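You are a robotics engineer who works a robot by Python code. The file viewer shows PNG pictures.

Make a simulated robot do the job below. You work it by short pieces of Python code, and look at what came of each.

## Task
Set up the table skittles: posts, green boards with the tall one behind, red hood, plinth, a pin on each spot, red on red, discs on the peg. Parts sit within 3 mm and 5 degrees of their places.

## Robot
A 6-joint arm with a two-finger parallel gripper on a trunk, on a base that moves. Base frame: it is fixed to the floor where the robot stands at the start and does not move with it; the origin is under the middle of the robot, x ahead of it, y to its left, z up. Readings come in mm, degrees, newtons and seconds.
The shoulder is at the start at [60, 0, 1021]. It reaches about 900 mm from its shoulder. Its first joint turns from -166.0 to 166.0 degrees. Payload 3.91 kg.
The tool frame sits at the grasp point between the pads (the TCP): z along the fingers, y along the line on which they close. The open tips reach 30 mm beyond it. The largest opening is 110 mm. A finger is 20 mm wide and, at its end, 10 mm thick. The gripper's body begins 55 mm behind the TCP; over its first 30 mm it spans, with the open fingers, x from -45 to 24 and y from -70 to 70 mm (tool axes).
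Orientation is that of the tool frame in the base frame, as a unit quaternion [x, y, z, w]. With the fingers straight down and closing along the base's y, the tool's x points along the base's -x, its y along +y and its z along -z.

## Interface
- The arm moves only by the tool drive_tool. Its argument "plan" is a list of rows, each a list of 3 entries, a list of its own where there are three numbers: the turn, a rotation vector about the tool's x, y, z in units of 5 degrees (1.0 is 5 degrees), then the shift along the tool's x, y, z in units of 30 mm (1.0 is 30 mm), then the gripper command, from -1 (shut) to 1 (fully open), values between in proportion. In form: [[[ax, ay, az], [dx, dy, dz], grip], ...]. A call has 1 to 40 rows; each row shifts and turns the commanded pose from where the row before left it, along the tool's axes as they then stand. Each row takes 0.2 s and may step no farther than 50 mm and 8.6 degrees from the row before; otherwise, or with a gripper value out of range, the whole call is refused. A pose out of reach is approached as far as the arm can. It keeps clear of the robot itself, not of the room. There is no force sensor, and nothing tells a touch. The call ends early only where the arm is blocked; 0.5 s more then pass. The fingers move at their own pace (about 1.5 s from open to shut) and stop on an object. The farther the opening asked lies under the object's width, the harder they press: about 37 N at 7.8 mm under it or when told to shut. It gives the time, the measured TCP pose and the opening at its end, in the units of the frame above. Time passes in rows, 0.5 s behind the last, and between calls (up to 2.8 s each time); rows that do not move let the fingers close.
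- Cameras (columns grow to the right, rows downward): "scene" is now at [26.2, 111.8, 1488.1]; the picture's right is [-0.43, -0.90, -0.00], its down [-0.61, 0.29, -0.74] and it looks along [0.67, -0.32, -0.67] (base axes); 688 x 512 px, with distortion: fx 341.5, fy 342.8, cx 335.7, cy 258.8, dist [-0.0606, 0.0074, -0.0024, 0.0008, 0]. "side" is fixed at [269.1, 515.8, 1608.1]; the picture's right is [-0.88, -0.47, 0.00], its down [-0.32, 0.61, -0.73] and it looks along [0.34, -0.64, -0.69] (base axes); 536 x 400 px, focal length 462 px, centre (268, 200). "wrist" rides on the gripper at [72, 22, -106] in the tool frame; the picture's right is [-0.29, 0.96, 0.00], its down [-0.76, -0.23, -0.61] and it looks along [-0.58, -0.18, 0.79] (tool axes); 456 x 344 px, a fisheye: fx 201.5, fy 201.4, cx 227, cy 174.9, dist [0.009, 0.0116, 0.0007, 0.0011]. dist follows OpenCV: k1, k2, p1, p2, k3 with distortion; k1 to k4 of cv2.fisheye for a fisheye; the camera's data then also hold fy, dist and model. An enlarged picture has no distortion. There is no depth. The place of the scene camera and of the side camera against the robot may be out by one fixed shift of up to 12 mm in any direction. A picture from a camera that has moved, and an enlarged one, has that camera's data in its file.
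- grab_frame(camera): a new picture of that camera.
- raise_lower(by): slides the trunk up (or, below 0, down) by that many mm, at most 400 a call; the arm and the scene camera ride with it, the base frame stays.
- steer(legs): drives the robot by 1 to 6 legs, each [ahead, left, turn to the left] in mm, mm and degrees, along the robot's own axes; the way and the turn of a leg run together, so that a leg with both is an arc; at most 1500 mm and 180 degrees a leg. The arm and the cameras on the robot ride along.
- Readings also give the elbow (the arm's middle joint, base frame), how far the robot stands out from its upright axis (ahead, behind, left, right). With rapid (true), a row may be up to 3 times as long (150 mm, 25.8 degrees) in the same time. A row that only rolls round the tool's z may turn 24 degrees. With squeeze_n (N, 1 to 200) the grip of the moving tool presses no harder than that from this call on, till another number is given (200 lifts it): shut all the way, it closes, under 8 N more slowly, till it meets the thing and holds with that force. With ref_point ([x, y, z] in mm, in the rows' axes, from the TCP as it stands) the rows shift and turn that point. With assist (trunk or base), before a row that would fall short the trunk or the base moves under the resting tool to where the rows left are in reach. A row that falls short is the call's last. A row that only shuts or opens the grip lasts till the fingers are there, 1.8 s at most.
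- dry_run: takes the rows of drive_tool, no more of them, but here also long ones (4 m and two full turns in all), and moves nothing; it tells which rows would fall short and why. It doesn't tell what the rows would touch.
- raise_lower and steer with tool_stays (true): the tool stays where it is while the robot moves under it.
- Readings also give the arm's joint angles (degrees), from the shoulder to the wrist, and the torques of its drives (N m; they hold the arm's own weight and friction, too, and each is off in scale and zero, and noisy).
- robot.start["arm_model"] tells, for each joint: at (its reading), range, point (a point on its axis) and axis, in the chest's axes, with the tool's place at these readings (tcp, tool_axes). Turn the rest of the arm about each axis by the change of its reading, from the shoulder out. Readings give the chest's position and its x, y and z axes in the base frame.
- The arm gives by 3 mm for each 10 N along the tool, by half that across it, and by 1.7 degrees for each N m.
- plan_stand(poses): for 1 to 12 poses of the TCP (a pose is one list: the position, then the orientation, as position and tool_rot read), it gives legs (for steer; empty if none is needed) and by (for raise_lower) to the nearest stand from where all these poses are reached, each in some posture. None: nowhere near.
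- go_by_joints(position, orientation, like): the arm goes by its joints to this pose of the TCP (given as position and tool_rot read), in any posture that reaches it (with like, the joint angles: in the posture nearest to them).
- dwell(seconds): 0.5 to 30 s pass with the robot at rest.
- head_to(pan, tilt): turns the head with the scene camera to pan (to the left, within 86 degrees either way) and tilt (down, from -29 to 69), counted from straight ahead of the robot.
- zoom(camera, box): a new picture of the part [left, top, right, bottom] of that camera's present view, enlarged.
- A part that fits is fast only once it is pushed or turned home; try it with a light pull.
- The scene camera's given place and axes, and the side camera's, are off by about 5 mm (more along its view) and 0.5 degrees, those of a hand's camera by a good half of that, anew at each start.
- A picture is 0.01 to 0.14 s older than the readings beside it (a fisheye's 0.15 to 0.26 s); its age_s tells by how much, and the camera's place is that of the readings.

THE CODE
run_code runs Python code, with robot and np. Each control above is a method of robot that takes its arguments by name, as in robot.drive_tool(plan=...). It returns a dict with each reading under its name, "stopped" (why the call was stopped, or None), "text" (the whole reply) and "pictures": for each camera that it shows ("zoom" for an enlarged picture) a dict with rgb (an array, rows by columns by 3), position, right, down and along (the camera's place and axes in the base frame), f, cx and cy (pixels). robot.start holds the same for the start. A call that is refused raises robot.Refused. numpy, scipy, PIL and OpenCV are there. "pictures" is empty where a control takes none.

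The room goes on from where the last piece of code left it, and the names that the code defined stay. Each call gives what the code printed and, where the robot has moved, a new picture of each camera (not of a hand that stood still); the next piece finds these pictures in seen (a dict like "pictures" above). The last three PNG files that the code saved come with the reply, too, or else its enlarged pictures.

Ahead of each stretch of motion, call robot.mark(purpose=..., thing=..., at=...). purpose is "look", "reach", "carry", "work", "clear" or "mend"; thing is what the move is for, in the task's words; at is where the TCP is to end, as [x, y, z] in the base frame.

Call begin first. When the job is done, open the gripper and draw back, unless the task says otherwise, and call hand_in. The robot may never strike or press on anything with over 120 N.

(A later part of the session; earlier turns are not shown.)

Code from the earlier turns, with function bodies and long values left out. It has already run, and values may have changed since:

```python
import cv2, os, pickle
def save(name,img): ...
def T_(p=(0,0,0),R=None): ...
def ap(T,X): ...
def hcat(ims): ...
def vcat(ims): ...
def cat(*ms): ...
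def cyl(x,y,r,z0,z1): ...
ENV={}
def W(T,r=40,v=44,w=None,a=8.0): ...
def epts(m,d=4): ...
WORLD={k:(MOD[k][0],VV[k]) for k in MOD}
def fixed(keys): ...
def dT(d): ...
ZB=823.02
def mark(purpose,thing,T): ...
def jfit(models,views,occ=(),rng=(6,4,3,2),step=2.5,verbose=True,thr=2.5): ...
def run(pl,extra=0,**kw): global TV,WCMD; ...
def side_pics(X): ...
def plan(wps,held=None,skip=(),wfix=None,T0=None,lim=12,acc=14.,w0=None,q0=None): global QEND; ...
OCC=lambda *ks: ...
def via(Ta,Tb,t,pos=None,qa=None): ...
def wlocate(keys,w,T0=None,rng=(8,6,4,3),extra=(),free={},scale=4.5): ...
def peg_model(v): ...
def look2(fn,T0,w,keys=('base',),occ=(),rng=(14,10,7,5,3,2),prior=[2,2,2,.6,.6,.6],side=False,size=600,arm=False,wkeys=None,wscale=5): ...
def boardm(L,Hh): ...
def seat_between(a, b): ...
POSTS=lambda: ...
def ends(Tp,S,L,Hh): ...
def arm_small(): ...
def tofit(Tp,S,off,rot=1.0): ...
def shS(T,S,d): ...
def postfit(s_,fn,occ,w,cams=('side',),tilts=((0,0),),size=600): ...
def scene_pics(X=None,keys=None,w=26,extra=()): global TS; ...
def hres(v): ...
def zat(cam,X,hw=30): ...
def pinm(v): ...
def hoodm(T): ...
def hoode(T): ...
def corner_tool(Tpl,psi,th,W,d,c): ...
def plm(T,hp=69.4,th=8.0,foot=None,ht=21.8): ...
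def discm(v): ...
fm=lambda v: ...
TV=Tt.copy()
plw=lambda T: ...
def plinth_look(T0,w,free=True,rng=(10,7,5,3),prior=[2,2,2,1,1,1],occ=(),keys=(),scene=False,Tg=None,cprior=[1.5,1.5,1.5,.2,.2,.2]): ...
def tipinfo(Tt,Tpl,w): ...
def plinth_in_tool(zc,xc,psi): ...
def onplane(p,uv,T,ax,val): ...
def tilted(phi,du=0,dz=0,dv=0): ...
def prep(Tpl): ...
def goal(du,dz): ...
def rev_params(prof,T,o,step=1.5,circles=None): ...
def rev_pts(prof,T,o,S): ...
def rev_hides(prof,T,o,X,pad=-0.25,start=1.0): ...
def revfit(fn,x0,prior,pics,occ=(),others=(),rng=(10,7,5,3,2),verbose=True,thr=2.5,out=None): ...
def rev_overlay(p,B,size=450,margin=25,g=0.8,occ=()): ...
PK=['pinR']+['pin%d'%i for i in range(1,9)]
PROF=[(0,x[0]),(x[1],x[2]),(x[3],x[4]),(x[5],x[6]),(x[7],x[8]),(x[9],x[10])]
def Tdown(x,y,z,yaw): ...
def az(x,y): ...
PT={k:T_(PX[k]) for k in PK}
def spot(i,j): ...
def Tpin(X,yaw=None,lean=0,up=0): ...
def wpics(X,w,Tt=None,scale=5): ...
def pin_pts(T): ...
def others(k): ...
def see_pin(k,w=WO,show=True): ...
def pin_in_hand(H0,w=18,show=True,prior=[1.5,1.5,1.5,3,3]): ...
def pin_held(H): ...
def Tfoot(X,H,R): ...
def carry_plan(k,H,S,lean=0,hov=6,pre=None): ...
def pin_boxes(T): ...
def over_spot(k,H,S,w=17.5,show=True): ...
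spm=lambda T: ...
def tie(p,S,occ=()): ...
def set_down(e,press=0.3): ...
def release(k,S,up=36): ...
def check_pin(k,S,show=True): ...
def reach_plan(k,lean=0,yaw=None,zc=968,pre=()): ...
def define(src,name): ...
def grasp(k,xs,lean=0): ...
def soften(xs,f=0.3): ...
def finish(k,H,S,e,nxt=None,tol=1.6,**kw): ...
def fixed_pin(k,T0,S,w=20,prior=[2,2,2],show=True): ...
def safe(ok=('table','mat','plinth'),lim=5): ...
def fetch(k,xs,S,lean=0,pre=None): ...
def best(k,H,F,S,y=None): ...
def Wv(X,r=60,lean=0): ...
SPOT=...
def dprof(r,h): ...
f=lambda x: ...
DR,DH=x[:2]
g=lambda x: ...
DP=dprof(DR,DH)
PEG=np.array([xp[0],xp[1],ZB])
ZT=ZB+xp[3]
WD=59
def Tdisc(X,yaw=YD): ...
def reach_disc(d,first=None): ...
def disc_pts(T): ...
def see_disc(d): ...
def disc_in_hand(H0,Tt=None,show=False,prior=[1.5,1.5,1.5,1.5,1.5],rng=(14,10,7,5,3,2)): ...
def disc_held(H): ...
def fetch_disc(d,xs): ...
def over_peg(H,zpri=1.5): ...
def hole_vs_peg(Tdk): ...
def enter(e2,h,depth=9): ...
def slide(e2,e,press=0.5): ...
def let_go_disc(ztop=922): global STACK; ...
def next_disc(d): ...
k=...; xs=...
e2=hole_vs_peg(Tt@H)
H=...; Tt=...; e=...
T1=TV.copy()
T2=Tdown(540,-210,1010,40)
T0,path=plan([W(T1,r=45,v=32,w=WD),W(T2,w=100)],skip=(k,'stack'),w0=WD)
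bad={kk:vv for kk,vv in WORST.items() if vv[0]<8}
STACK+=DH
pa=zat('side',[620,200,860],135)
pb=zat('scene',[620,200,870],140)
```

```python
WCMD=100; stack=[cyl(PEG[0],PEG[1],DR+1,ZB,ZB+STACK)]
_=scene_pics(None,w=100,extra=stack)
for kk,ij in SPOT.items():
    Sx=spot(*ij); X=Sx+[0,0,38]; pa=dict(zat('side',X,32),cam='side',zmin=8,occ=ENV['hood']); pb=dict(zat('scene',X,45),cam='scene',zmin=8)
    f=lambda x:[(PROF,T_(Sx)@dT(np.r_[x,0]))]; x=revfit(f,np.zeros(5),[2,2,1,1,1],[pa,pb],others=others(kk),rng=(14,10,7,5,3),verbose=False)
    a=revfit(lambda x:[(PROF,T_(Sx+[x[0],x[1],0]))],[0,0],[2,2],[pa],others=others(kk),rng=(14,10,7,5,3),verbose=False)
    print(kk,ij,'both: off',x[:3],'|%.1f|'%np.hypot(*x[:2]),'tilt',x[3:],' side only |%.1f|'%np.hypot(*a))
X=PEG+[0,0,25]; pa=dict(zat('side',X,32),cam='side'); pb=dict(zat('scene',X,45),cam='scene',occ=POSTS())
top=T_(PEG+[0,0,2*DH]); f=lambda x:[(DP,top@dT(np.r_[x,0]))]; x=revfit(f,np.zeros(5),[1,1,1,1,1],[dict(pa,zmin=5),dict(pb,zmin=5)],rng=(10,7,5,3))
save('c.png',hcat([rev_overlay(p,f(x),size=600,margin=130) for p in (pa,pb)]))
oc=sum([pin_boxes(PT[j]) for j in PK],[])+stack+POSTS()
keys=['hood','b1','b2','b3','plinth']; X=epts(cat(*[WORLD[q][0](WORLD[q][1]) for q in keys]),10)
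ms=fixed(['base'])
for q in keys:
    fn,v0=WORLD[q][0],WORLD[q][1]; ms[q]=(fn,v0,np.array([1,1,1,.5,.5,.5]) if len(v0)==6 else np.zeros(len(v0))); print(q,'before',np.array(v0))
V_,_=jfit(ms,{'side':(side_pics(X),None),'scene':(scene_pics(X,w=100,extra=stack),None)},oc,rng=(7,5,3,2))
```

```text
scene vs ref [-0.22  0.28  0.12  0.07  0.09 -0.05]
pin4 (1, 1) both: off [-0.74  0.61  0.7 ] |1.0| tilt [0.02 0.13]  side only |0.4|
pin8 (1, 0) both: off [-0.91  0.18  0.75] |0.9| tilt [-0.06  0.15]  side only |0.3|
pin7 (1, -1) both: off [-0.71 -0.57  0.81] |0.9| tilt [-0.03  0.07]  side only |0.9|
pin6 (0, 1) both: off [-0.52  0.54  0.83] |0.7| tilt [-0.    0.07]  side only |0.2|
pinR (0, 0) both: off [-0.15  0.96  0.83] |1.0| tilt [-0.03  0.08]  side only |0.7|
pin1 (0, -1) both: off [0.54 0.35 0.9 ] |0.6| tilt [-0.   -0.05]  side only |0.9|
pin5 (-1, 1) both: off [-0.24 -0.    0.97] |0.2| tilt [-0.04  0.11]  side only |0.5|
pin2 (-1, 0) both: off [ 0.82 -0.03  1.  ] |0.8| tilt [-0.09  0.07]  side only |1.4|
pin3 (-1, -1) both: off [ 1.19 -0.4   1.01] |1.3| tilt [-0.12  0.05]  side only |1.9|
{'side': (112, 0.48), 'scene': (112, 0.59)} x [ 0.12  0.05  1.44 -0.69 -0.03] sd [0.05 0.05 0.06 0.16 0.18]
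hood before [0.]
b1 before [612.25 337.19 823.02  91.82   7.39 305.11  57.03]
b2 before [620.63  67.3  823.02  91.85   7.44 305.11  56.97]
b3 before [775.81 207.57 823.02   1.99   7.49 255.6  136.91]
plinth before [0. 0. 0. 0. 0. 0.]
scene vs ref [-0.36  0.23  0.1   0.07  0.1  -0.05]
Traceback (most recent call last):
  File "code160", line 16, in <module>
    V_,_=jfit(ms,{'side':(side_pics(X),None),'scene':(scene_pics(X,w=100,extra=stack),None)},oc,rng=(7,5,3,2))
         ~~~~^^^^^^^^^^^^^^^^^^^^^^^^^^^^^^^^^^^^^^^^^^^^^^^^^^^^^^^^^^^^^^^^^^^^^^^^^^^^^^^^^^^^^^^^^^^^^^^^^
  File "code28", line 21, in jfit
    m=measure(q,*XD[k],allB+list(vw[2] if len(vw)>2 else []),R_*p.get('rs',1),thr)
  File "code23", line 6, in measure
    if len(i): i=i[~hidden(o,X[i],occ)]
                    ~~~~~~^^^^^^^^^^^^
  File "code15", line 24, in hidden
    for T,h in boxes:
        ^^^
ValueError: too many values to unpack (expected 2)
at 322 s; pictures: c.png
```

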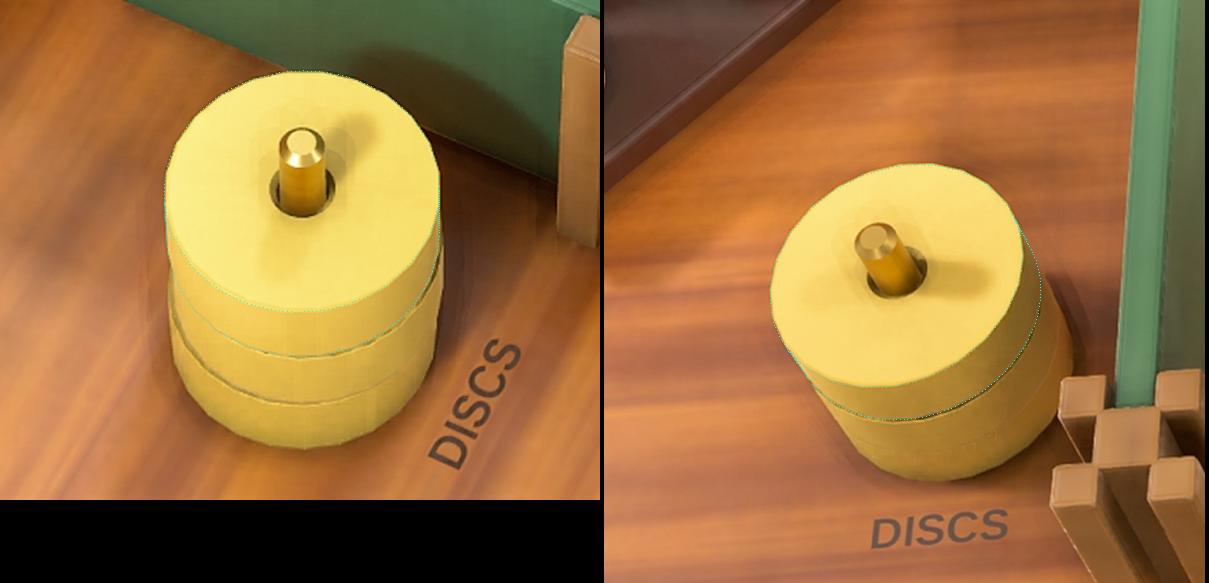

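```python
oc=[(b[0],b[1]) for b in oc]
def moved(q):
    fn,v0=WORLD[q][0],WORLD[q][1]; E,B=fn(v0); c=np.mean([a for a,b in E],0)
    def m(v):
        T=T_(c)@dT(v)@T_(-c); return [(ap(T,a),ap(T,b)) for a,b in E],[(T@b[0],b[1]) for b in B]
    return (m,np.zeros(6),[1,1,1,.5,.5,.5])
ms=fixed(['base']); ms.update({q:moved(q) for q in keys})
V_,_=jfit(ms,{'side':(side_pics(X),None),'scene':(scene_pics(X,w=100,extra=stack),None)},oc,rng=(6,4,3),step=4)
ims=[zat('scene',Xp,26)['rgb'] for Xp in ([452,332,850],[461,62,850],[772,343,900],[781,73,900])]
save('o.png',vcat([hcat(ims[:2]),hcat(ims[2:])]))
```

```text
scene vs ref [-0.36  0.23  0.1   0.07  0.1  -0.05]
{'side:base': (36, 0.14), 'side:hood': (331, 0.15), 'side:b1': (166, 0.25), 'side:b3': (84, 0.1), 'side:plinth': (166, 0.99), 'side:b2': (284, 0.19), 'scene:b1': (347, 0.22), 'scene:plinth': (379, 0.34), 'scene:base': (239, 0.29), 'scene:hood': (380, 0.27), 'scene:b3': (160, 0.15), 'scene:b2': (398, 0.23)}
  hood [ 0.05  0.05 -0.21 -0.13 -0.1  -0.06] sd [0.06 0.04 0.07 0.03 0.05 0.03]
  b1 [-0.37  0.2  -0.16  0.09  0.11  0.02] sd [0.19 0.03 0.04 0.04 0.03 0.02]
  b2 [-0.51 -0.44  0.7  -0.37  0.07  0.09] sd [0.21 0.03 0.05 0.04 0.03 0.01]
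  b3 [ 0.35  0.01 -0.15 -0.76 -0.1  -0.7 ] sd [0.41 1.   0.25 0.16 0.47 0.13]
  plinth [ 0.1   0.24 -0.77 -0.49 -0.02 -0.27] sd [0.06 0.05 0.12 0.09 0.09 0.04]
at 322 s; pictures: o.png
```

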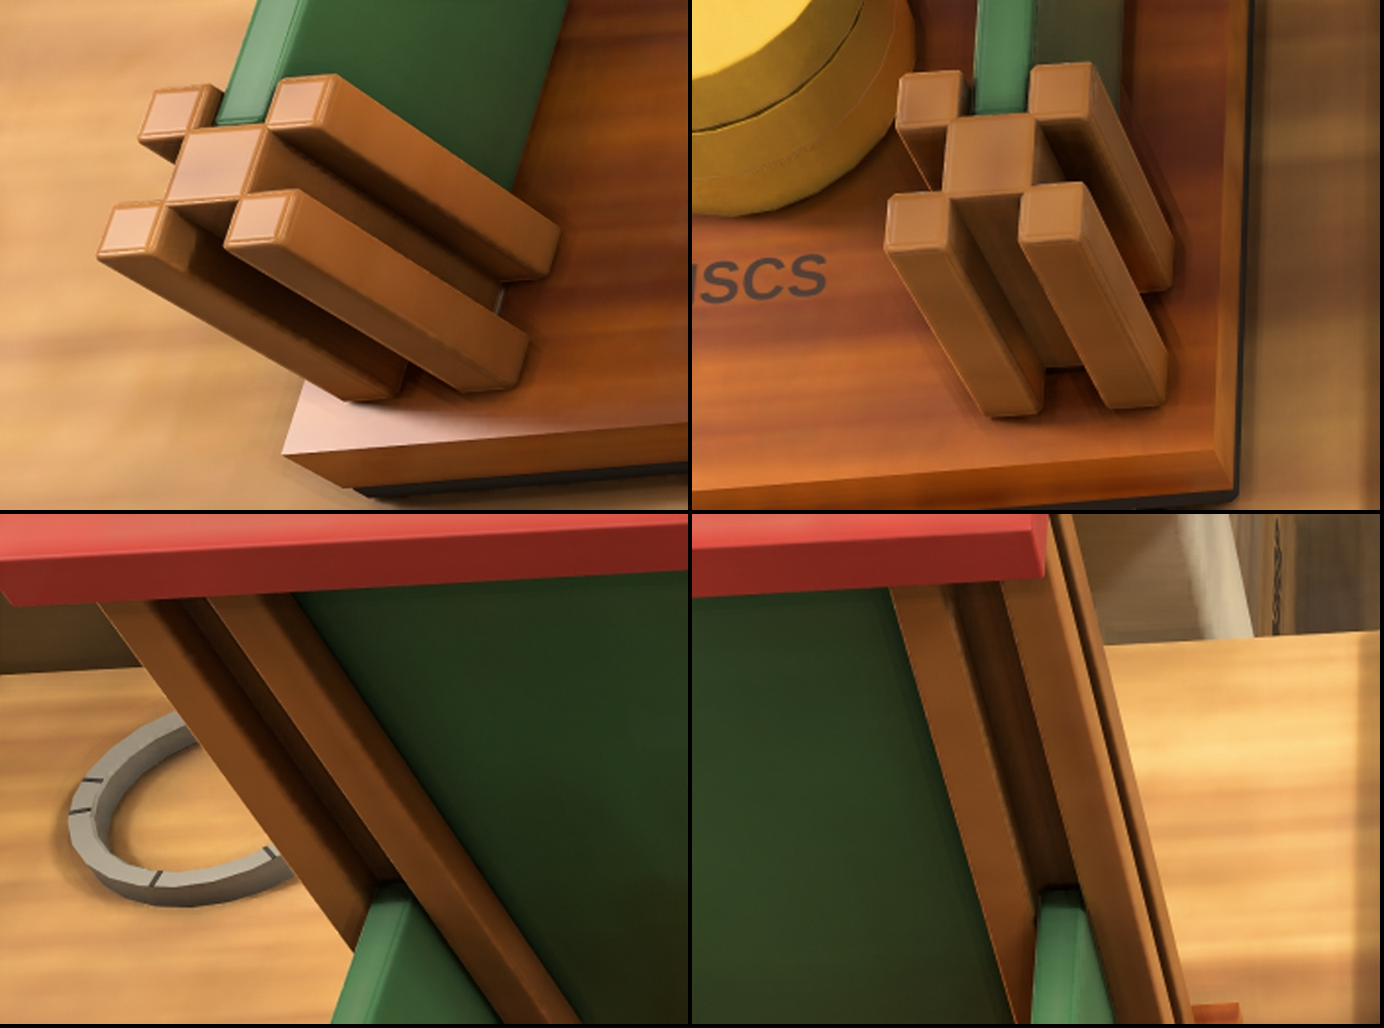

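Request:
hand_in()

```text
Handed in.
```

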